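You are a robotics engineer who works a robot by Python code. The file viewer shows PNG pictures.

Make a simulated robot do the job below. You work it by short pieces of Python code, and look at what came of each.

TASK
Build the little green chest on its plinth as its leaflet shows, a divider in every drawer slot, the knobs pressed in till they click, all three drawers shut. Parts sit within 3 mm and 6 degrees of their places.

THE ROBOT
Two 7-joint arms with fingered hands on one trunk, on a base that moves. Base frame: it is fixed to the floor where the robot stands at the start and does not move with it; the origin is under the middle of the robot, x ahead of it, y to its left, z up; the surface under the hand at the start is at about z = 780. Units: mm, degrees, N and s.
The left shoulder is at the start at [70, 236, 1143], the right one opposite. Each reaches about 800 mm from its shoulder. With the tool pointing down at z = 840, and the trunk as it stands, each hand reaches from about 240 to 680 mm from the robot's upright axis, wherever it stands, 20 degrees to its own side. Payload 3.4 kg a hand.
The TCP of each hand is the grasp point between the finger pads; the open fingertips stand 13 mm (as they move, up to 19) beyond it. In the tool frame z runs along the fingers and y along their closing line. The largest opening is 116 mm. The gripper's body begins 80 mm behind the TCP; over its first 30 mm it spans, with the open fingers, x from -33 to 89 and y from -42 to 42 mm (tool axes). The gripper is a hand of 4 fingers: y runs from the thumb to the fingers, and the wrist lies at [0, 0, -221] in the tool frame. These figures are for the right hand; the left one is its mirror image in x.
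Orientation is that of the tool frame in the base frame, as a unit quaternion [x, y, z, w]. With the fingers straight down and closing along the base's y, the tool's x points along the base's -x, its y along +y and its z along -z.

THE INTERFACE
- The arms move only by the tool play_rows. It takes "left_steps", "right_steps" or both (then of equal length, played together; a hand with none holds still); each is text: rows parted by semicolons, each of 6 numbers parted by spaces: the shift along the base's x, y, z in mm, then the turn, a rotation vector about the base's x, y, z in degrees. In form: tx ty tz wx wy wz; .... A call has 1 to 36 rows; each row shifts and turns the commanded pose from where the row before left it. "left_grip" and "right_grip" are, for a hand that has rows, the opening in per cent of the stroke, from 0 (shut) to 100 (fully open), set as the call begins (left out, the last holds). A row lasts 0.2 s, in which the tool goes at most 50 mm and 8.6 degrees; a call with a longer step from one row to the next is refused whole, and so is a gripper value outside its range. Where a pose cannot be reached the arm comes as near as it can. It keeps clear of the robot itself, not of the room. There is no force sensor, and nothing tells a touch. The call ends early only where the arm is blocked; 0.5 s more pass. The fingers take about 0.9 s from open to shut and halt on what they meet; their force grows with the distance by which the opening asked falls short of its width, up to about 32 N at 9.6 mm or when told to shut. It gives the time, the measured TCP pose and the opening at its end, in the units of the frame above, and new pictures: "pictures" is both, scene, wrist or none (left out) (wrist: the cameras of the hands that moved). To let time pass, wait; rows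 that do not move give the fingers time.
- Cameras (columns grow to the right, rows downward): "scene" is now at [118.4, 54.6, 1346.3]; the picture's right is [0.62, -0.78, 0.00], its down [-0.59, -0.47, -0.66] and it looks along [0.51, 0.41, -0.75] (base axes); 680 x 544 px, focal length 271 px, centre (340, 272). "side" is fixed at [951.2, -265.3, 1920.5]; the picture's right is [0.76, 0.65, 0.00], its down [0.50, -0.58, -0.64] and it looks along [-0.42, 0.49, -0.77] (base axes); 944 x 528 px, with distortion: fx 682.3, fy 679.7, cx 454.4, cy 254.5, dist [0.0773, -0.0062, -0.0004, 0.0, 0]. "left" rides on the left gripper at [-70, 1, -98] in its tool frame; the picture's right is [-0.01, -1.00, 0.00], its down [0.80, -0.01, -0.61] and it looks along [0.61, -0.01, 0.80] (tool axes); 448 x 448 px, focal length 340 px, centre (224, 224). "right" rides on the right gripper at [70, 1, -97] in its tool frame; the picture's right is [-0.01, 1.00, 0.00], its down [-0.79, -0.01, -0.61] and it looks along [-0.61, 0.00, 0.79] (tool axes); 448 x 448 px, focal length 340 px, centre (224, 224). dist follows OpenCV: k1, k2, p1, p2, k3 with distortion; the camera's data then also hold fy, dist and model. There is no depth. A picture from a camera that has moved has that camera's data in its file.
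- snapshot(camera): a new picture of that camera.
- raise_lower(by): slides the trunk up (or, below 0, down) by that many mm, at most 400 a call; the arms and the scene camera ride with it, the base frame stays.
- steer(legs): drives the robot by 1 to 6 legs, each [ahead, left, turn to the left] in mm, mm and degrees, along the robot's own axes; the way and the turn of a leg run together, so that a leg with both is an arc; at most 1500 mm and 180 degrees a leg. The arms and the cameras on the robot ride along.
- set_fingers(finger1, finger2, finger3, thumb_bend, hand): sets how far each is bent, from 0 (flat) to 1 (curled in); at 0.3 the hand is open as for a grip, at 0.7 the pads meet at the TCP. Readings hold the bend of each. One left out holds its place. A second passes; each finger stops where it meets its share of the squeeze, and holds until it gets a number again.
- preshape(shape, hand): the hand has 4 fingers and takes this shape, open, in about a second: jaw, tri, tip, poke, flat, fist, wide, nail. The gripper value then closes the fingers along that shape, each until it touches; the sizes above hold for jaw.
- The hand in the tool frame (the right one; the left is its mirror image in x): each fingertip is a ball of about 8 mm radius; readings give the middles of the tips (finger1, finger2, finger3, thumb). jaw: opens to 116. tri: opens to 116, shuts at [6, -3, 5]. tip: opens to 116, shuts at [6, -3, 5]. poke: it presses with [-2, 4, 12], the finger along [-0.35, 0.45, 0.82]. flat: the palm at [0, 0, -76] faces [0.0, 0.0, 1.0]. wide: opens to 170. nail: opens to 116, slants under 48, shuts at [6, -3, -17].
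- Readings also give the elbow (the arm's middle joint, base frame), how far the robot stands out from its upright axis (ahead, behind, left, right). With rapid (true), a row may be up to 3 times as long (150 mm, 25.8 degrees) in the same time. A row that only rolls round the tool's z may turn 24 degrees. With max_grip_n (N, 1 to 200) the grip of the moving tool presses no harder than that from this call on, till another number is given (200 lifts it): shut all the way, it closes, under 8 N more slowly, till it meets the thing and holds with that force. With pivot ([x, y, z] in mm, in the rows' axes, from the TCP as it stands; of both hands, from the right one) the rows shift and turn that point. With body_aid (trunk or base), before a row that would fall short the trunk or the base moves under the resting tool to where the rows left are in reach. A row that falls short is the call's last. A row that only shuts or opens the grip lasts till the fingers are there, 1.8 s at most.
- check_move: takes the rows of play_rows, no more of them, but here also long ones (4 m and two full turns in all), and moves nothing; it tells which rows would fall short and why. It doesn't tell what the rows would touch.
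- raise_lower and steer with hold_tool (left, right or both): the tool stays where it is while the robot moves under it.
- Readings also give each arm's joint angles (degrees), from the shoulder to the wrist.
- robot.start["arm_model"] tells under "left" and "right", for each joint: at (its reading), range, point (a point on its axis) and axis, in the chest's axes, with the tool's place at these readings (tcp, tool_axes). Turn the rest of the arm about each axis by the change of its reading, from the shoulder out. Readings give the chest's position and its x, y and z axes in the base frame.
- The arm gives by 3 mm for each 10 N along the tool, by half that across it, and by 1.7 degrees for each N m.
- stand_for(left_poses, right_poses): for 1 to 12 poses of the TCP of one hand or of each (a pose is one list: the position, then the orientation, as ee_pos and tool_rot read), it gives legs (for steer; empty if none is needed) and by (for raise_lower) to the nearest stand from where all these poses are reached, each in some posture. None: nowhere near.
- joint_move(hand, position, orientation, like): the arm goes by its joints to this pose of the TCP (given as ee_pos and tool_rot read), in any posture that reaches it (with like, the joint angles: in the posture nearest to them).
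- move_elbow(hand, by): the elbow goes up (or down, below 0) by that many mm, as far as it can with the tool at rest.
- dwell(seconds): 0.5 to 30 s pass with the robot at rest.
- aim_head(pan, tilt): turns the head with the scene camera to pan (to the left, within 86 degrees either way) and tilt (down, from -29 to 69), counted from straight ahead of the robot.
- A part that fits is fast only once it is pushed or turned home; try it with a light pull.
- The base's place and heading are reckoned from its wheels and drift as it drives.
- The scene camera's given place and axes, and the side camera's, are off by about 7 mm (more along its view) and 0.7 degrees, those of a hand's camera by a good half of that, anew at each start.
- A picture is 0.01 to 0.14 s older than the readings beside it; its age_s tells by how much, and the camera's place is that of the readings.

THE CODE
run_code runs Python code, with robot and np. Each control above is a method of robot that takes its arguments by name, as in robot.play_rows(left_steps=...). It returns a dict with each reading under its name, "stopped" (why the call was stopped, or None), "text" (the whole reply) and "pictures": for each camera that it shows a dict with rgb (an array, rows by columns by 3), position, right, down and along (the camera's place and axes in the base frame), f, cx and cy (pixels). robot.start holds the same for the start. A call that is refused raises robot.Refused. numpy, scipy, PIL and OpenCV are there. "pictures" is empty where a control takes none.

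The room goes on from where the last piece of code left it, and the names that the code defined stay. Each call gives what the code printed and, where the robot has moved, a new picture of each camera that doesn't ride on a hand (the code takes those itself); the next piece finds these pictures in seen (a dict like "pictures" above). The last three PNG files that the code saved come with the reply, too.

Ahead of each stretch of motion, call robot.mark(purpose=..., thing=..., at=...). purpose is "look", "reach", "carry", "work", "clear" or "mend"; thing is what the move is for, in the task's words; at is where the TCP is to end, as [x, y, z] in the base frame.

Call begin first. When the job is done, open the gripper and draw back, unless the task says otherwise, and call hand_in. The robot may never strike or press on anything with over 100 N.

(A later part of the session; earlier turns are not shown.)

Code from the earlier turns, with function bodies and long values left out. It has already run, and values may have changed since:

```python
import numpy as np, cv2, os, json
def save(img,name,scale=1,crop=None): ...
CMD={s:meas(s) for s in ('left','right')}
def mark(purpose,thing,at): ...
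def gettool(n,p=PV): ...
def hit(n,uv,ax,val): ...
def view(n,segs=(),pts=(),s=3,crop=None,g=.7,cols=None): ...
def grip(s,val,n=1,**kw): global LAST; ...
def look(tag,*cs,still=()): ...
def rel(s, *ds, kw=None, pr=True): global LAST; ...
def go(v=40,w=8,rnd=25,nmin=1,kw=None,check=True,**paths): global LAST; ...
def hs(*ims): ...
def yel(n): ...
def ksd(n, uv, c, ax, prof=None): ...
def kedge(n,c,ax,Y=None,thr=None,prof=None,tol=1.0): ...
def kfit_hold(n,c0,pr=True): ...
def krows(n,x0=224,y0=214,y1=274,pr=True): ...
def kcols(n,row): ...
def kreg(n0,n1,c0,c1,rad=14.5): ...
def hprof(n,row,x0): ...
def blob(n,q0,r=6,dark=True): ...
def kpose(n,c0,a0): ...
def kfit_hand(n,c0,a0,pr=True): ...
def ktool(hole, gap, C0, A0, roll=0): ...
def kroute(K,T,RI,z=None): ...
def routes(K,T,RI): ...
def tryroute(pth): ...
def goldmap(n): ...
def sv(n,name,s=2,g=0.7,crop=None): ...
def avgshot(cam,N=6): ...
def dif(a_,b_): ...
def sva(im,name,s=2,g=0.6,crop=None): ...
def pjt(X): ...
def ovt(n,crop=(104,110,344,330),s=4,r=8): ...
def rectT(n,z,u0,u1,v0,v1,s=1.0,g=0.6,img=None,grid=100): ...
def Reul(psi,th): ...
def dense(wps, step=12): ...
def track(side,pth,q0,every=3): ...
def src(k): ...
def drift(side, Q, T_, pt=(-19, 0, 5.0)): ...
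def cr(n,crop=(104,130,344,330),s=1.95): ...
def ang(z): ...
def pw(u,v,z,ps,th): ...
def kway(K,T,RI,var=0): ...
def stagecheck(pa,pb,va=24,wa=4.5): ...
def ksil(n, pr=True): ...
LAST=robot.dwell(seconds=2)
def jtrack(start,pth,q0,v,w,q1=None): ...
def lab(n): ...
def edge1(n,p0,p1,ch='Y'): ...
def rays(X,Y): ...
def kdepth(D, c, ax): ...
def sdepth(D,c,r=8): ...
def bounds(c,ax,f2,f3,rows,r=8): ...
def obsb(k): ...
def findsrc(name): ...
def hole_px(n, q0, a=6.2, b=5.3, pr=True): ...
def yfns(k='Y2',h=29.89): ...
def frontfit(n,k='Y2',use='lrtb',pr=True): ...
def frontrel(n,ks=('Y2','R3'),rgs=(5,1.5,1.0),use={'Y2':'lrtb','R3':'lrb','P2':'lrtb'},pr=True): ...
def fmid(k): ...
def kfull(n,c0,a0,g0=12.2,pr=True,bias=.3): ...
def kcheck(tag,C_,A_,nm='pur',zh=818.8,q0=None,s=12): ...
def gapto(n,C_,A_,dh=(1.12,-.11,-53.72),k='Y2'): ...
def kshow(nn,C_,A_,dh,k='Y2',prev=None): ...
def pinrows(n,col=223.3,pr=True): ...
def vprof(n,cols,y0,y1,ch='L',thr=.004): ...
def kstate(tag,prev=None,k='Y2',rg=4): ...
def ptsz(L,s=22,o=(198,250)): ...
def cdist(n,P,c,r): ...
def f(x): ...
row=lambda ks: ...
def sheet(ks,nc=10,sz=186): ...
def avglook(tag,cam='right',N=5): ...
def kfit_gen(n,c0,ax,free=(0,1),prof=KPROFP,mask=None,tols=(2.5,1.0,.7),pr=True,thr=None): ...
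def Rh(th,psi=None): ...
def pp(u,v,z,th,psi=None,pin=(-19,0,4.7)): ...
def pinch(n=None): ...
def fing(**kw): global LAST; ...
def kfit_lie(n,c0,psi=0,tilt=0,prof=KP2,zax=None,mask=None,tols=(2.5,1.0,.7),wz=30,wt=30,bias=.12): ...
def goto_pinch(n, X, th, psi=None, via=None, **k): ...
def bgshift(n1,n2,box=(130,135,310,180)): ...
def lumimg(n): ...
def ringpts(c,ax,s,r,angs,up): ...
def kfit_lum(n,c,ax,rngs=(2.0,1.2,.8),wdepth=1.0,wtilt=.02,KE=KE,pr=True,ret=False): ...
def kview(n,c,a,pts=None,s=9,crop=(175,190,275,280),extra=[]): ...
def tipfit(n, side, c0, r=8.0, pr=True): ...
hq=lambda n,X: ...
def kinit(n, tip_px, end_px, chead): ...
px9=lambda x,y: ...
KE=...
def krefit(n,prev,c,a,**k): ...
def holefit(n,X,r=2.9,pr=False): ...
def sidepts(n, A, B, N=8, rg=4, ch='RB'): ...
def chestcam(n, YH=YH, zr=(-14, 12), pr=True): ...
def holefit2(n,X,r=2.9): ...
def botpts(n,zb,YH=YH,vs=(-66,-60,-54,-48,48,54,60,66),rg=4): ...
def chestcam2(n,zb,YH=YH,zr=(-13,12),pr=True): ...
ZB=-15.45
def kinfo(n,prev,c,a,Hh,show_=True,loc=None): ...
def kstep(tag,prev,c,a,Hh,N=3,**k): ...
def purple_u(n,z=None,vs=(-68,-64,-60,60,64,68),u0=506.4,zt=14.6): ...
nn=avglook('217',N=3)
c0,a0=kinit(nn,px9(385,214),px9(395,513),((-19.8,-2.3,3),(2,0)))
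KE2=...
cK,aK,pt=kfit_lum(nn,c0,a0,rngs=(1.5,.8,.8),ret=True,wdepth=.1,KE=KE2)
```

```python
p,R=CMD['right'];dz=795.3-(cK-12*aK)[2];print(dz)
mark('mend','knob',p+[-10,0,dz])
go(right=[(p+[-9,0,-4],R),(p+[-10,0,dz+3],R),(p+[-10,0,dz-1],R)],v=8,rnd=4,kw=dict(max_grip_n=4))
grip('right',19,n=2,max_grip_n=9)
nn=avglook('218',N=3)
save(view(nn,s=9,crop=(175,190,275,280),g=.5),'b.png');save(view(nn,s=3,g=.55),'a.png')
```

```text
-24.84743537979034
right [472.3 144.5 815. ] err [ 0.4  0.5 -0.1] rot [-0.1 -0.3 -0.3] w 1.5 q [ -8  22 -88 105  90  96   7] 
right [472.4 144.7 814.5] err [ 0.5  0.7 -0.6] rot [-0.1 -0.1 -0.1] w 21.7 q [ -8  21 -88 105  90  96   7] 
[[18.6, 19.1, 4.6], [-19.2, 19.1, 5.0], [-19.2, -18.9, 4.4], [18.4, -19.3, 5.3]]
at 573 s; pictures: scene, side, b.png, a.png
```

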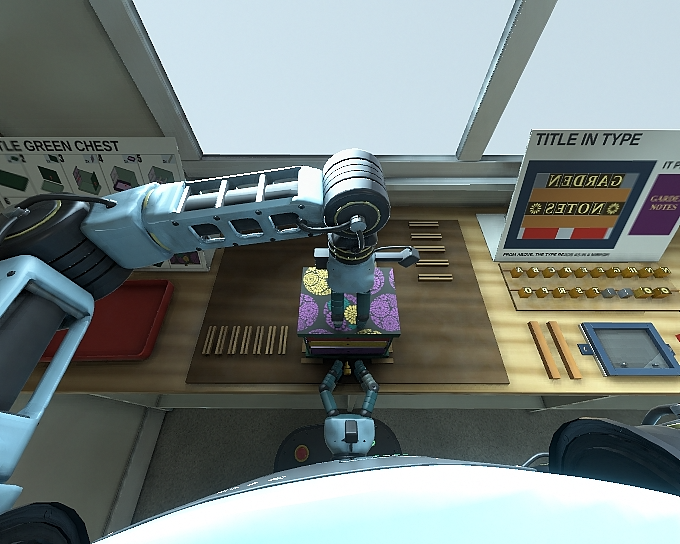

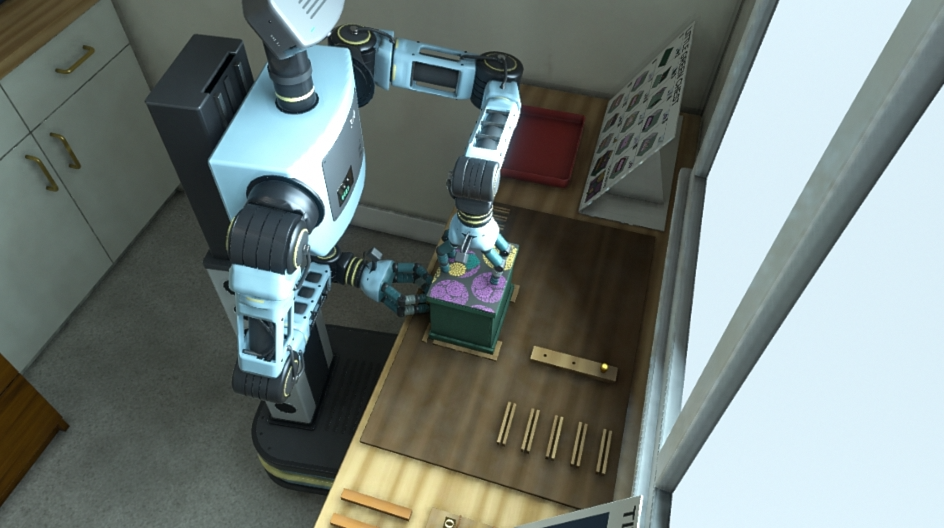

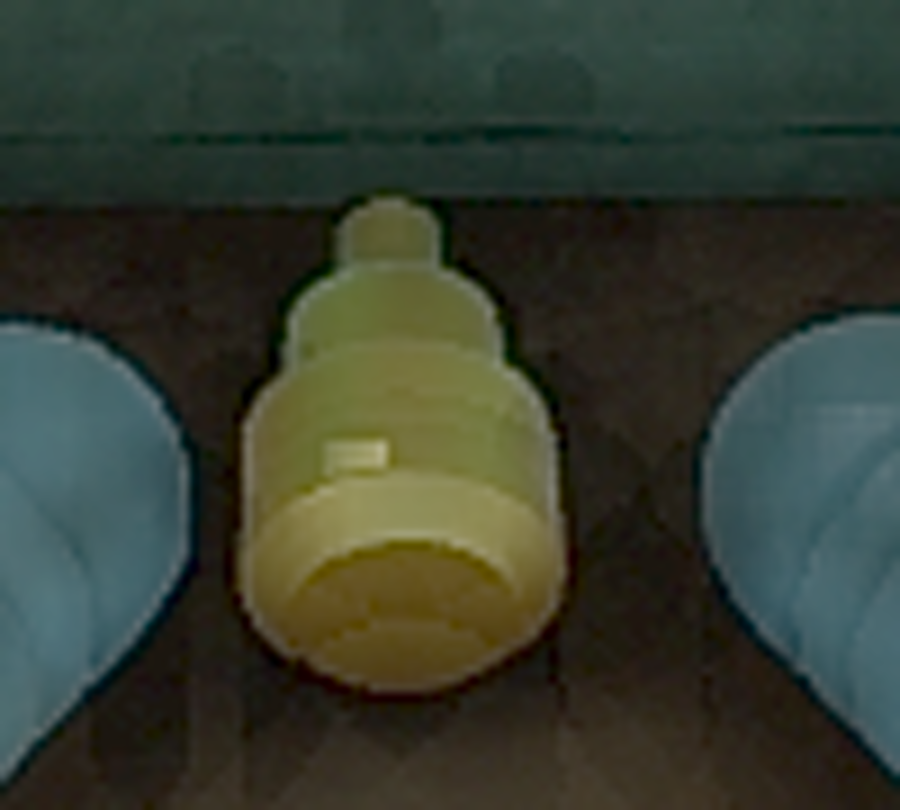

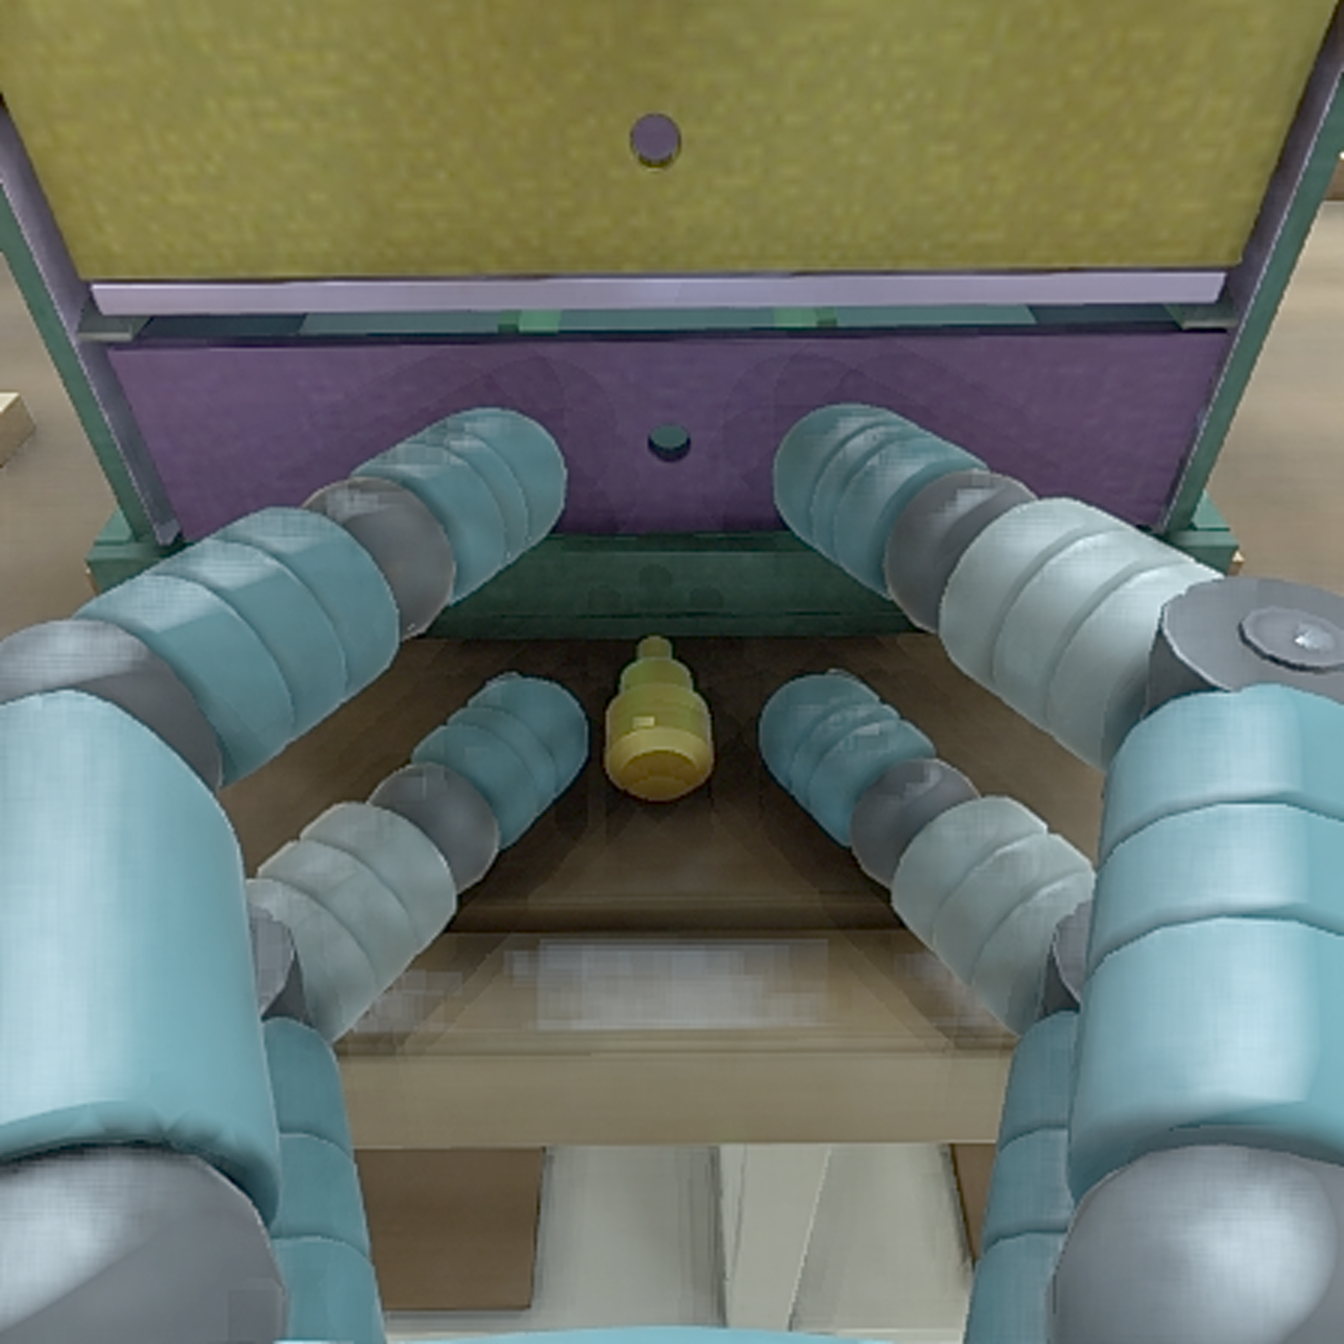

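```python
chestcam2(nn,ZB)
c0,a0=kinit(nn,px9(388,197),px9(405,541),((-19.5,-1.8,3),(7,-1)))
cK,aK=kfit_lum(nn,c0,a0,rngs=(2,1.2,.8),wdepth=.1,KE=KE)
q=holefit2(nn,np.array([508.2,143.2,820.25]))[0];print('hole',hit(nn,q,'z',820.25).round(2))
p,R=gettool(nn);H_=R.T@(cK-14*aK-p)
mark('reach','knob',CMD['right'][0]+[0,1.9,-.5])
rel('right',(0,1.0,-.3),(0,.9,-.3))
nn=avglook('219',N=3);chestcam2(nn,ZB);cK,aK,pt=kfit_lum(nn,cK,aK,rngs=(3,2,1.2,.8),wdepth=.1,KE=KE,ret=True);save(kview(nn,cK,aK,pt),'b.png');print(pinch(nn))
```

```text
218right shift [ 0.52 -1.18 -0.22] [5, 7] 8 rms 0.19
218right n 44 / 44 rms px 0.17 | tool: head(s=14) [-20.26  -1.69   2.7 ] axis x,y deg [ 7.1 -2.1] | world yaw 1.2 up 1.3 tip [495.09 145.96 795.02]
hole [507.96 143.23 820.25]
right [470.8 146.5 813.3] err [-1.1  0.6 -1.2] rot [-0.1 -0.1 -0.2] w 22.5 q [ -8  21 -88 104  90  96   7] 
219right shift [ 0.97 -0.73  0.09] [6, 5] 8 rms 0.2
219right n 43 / 44 rms px 0.2 | tool: head(s=14) [-19.43   0.74   3.38] axis x,y deg [ 7.1 -2. ] | world yaw 1.1 up 1.3 tip [495.23 145.87 794.8 ]
[474.71 146.15 794.61]
at 576 s; pictures: scene, side, b.png
```

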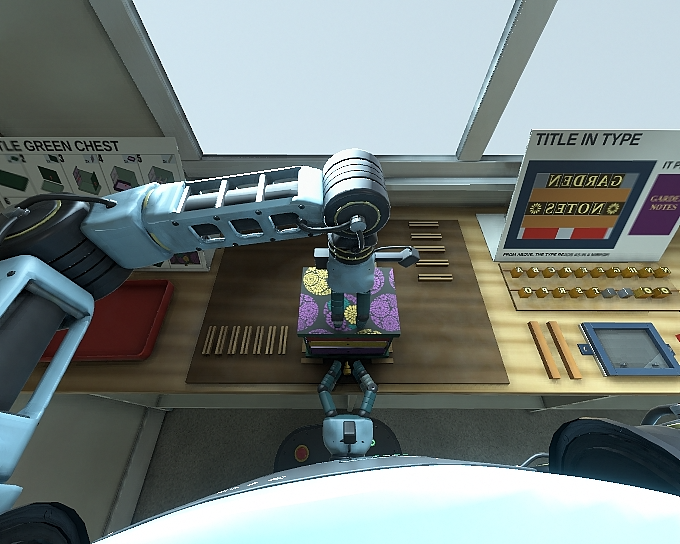

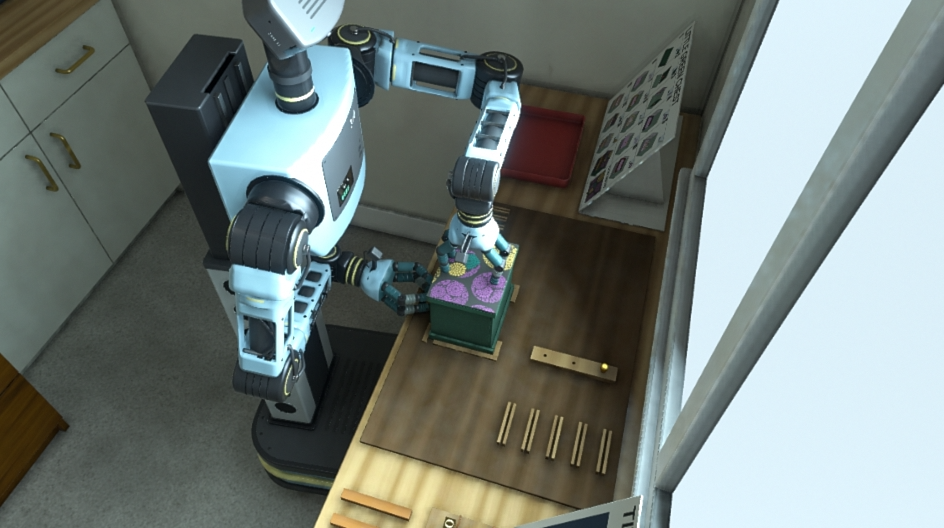

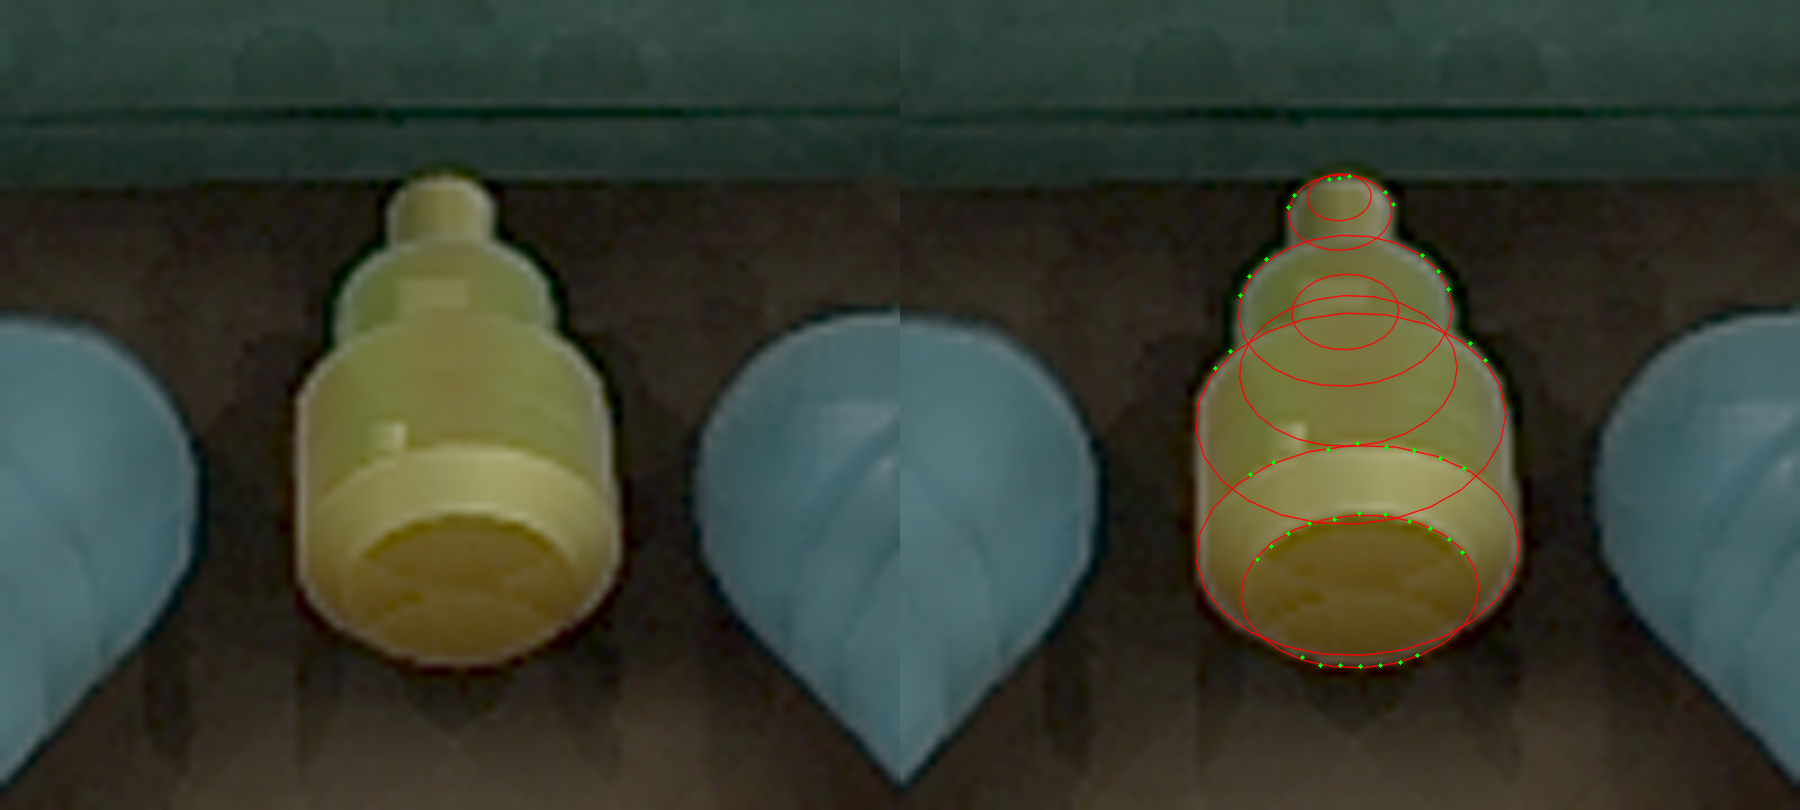

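```python
rel('right',(1.0,-.3,0))
grip('right',0,n=2,max_grip_n=5)
nn=avglook('220',N=1);nn=avglook('220',N=3);chestcam2(nn,ZB);cK,aK,pt=kfit_lum(nn,cK,aK,rngs=(3,2,1.2,.8),wdepth=.1,KE=KE,ret=True);save(kview(nn,cK,aK,pt),'b.png');print(pinch(nn))
```

```text
right [471.  146.8 813.3] err [-2.   1.3 -1.2] rot [-0.1 -0.1 -0.3] w 21.7 q [ -8  21 -88 104  90  96   7] 
right [471.1 146.9 813.3] err [-1.8  1.3 -1.2] rot [-0.1 -0.1 -0.3] w 2.7 q [ -8  21 -88 104  90  96   7] 
[[18.5, 6.3, 3.7], [-19.1, 12.7, 5.1], [-19.6, -12.2, 5.2], [18.8, -4.8, 4.1]]
220right shift [ 1.13 -0.99 -0.  ] [6, 5] 8 rms 0.18
220right n 43 / 44 rms px 0.15 | tool: head(s=14) [-19.42   0.52   2.94] axis x,y deg [ 6.7 -1. ] | world yaw 0.1 up 0.9 tip [495.28 145.6  794.65]
[475.18 146.05 794.55]
at 583 s; pictures: scene, side, b.png
```

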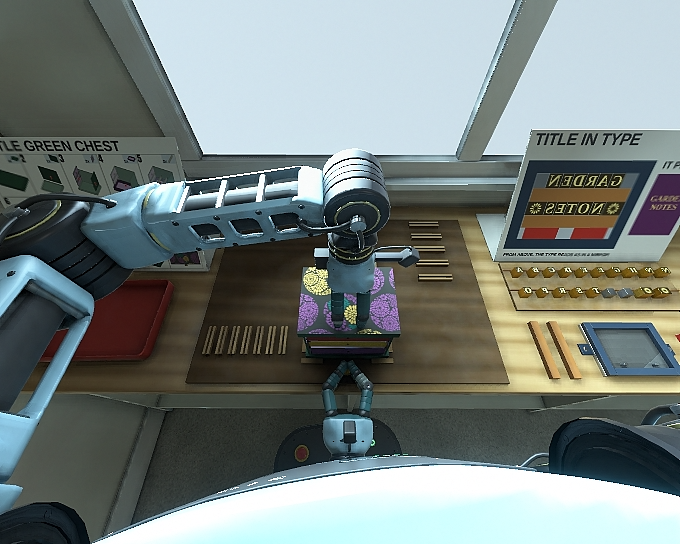

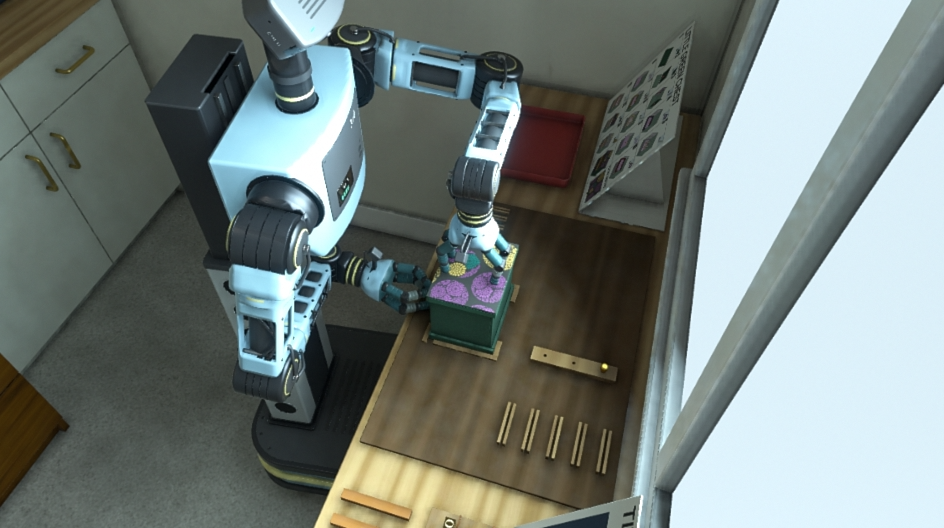

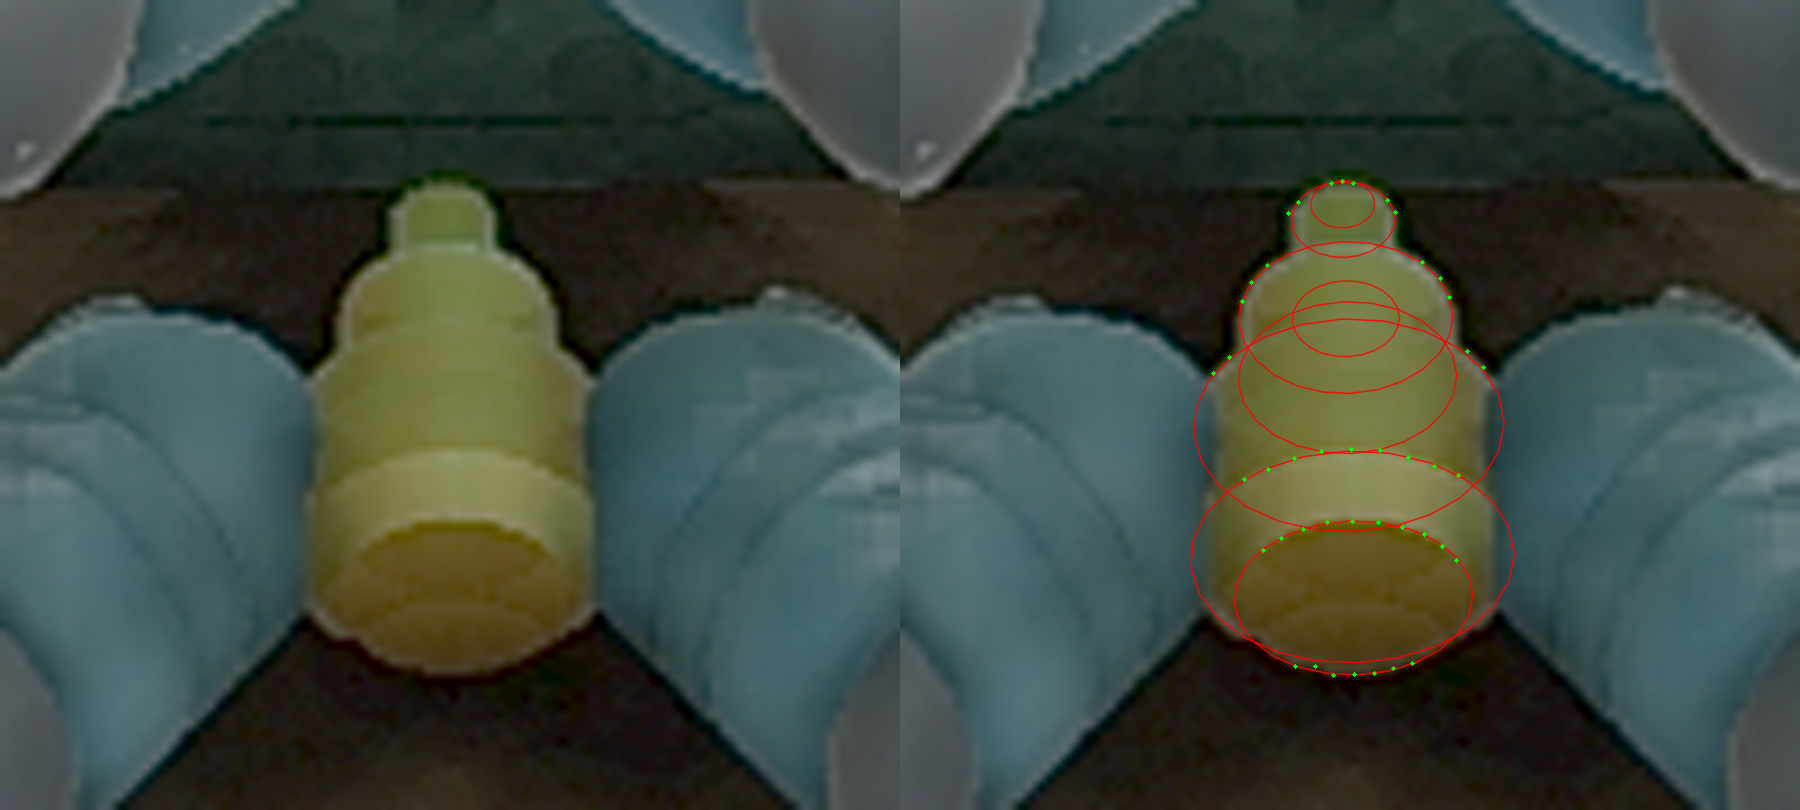

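```python
PH=np.array([508.1,143.23,820.25])
tipT=gettool(nn)[1].T@(cK+7.9*aK-gettool(nn)[0]);R2=Rh(6.3,-1.4);OFF=np.array([1.1,-.2,-.9])
Tk=lambda tip:np.asarray(tip,float)-R2.apply(tipT)-OFF
p,R=CMD['right'];T2=Tk(PH-[4,0,0]);mark('carry','knob',T2)
go(right=[(p+[0,0,9],R),(T2+[-8,0,0],R2),(T2,R2)],v=6,w=2,rnd=4)
nn,cK,aK=kstep('221',nn,cK,aK,PH,N=2)
```

```text
right [478.7 143.5 839.6] err [-1.7 -0.6 -1. ] rot [-0.1 -0.1 -0.3] w 2.4 q [ -8  22 -87 110  90  96   2] 
221right n 37 / 44 rms px 0.16 | tool: head(s=14) [-19.42   0.52   2.94] axis x,y deg [ 6.4 -0.9] | world yaw -0.8 up 0.2 tip [502.39 142.38 820.03]
   pinch [482.31 143.16 820.17] pinch-cmd [-0.6  -0.89 -1.05] hole - tip [5.71 0.85 0.22] tips [[-19.1, 12.7, 5.1], [-19.6, -12.2, 5.2]]
at 587 s; pictures: scene, side, b.png
```

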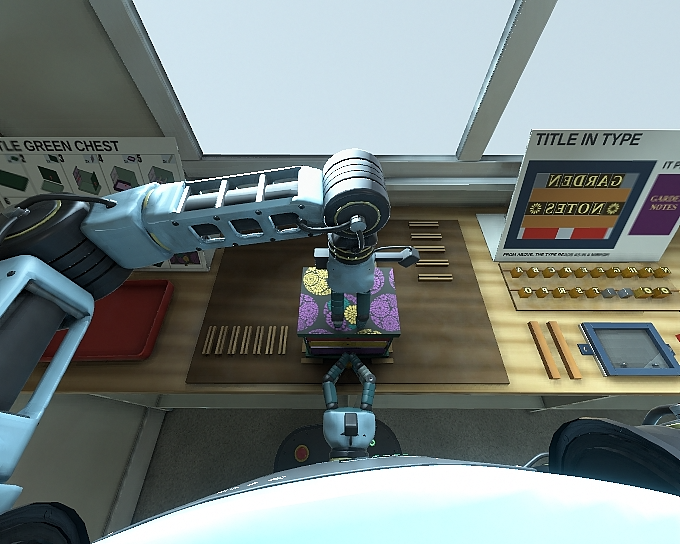

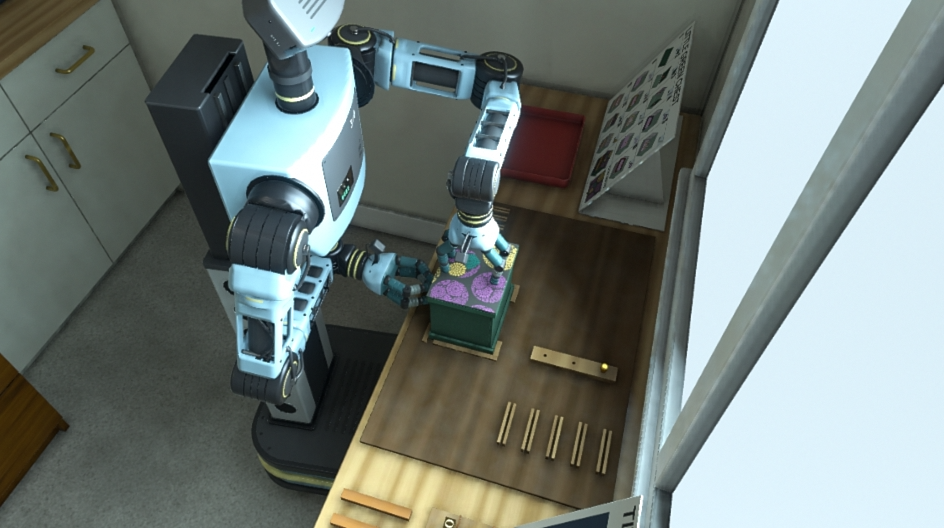

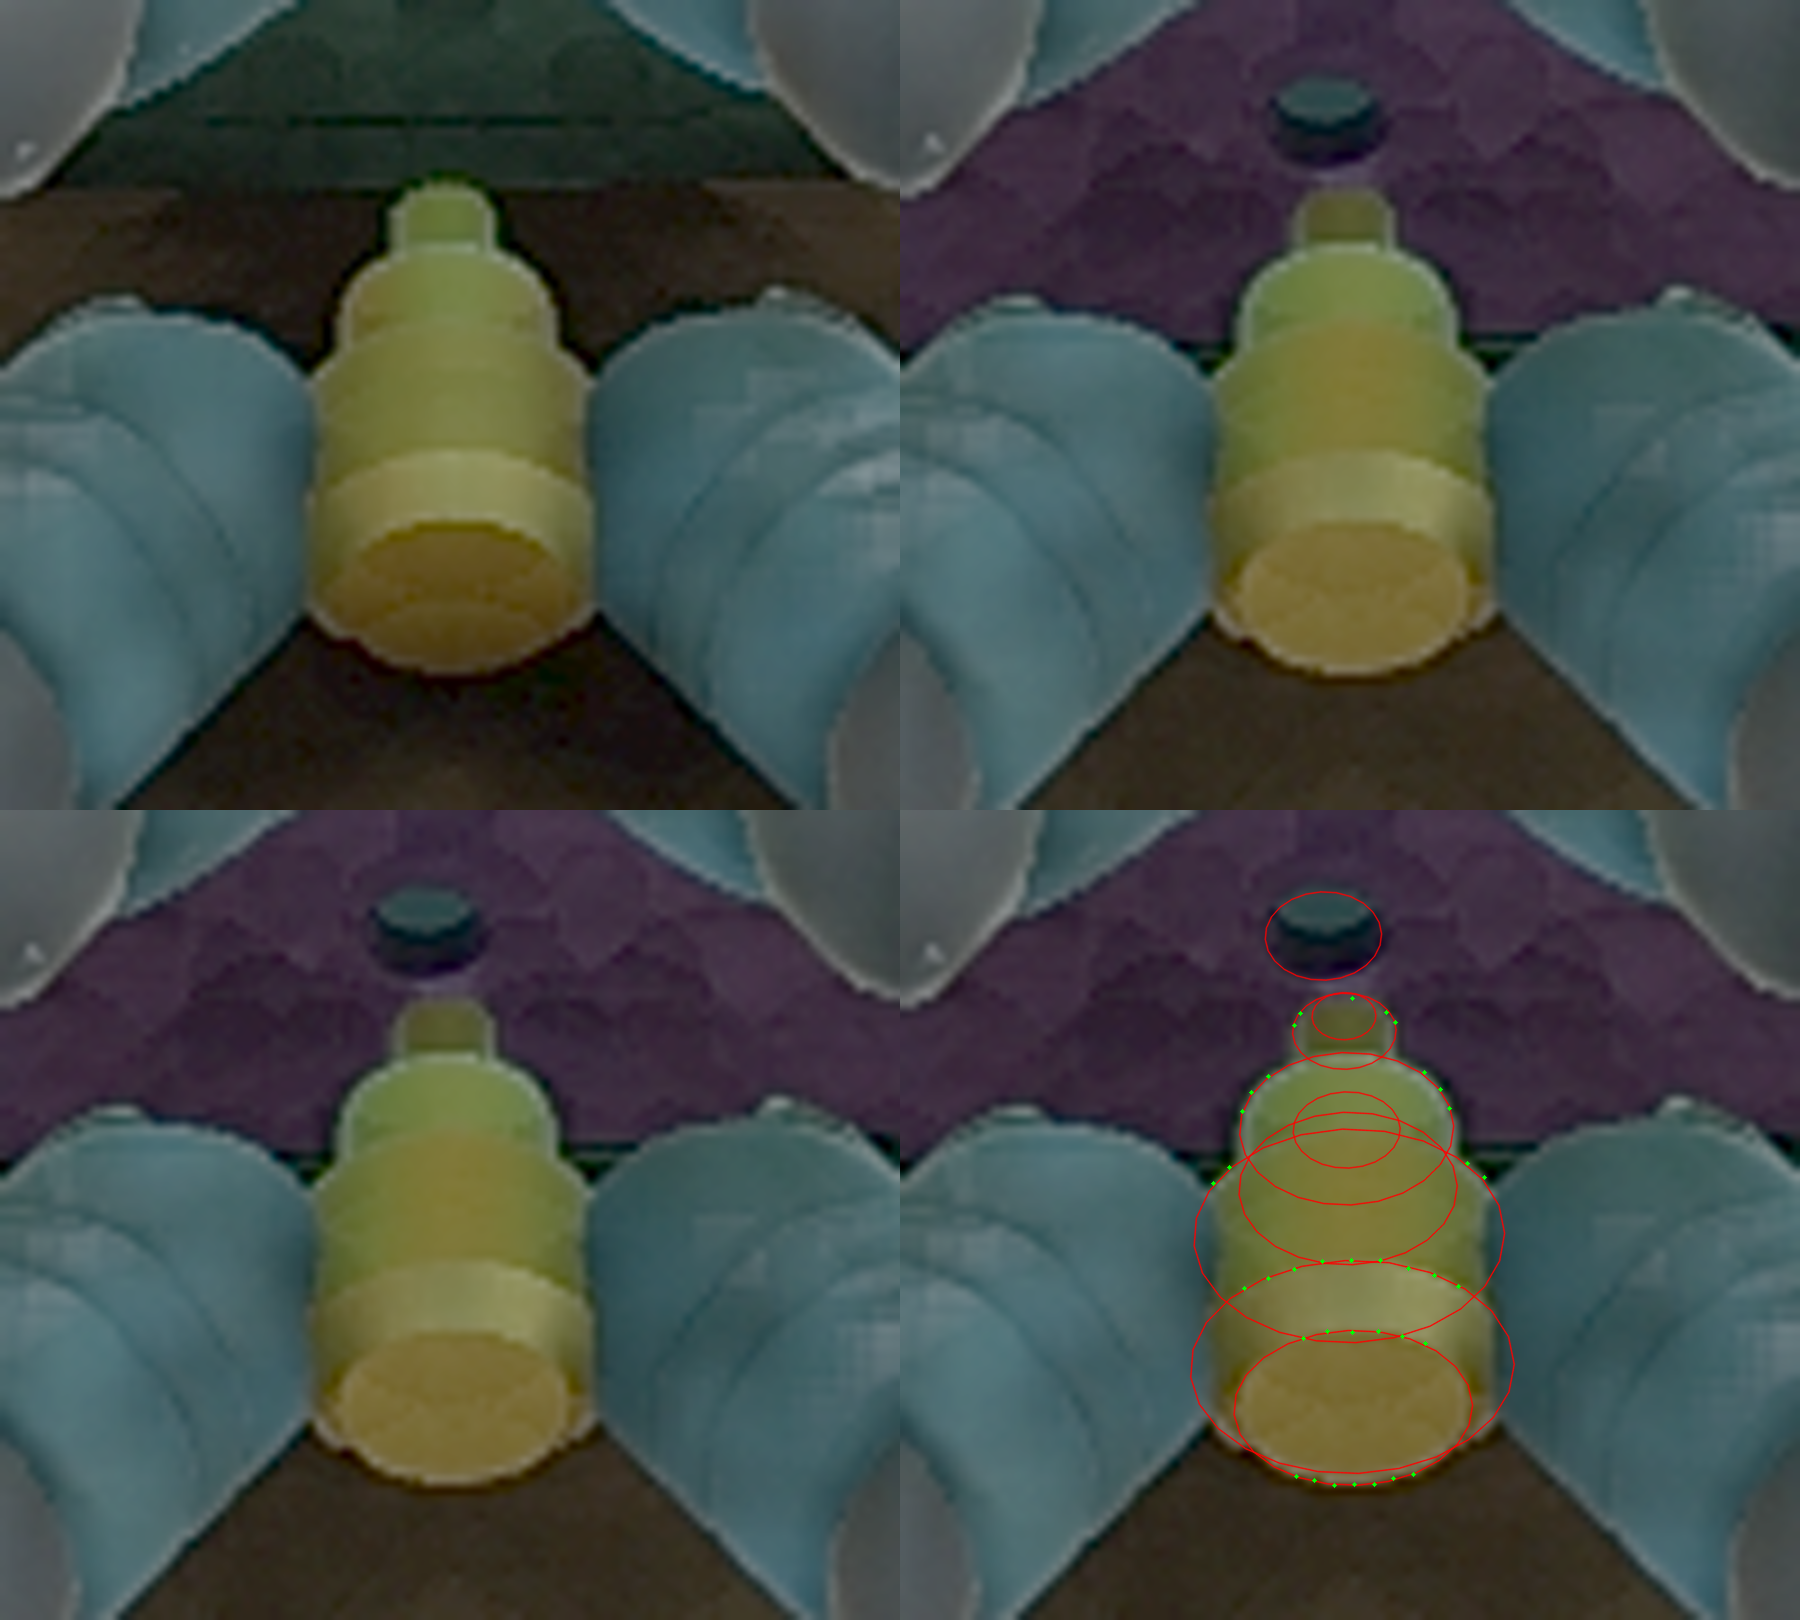

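```python
mark('work','knob',CMD['right'][0]+[14,.6,0])
rel('right',(1.4,.45,0),(1.4,.25,0),(1.2,0,0))
nn,cK,aK=kstep('222',nn,cK,aK,PH,N=2)
def lens(n,c0=222.5):
    # the bright lens seen through the hole: its top edge row and its middle column
    t=vprof(n,np.arange(c0-1.5,c0+2),196,216,'GR',thr=.004);print('   lens rows',t)
lens('221right');lens(nn)
save(hs(view('221right',s=22,crop=(202,196,244,226),g=.45),view(nn,s=22,crop=(202,196,244,226),g=.45)),'a.png')
```

```text
right [485.6 145.1 838.7] err [ 1.2  0.3 -1.9] rot [-0.  -0.1 -0.2] w 2.4 q [ -7  22 -87 110  90  95   2] 
222right n 40 / 44 rms px 0.18 | tool: head(s=14) [-19.51   0.53   2.99] axis x,y deg [ 6.  -0.8] | world yaw -0.9 up -0.2 tip [507.92 143.43 820.39]
   pinch [487.8  144.25 820.77] pinch-cmd [ 0.89 -0.51 -0.45] hole - tip [ 0.18 -0.2  -0.14] tips [[-19.1, 12.7, 5.1], [-19.6, -12.2, 5.2]]
   lens rows [(197.85, 0.8), (203.9, -0.6)]
   lens rows [(207.1, 0.7), (210.85, -1.2), (215.3, 0.5)]
at 590 s; pictures: scene, side, b.png, a.png
```

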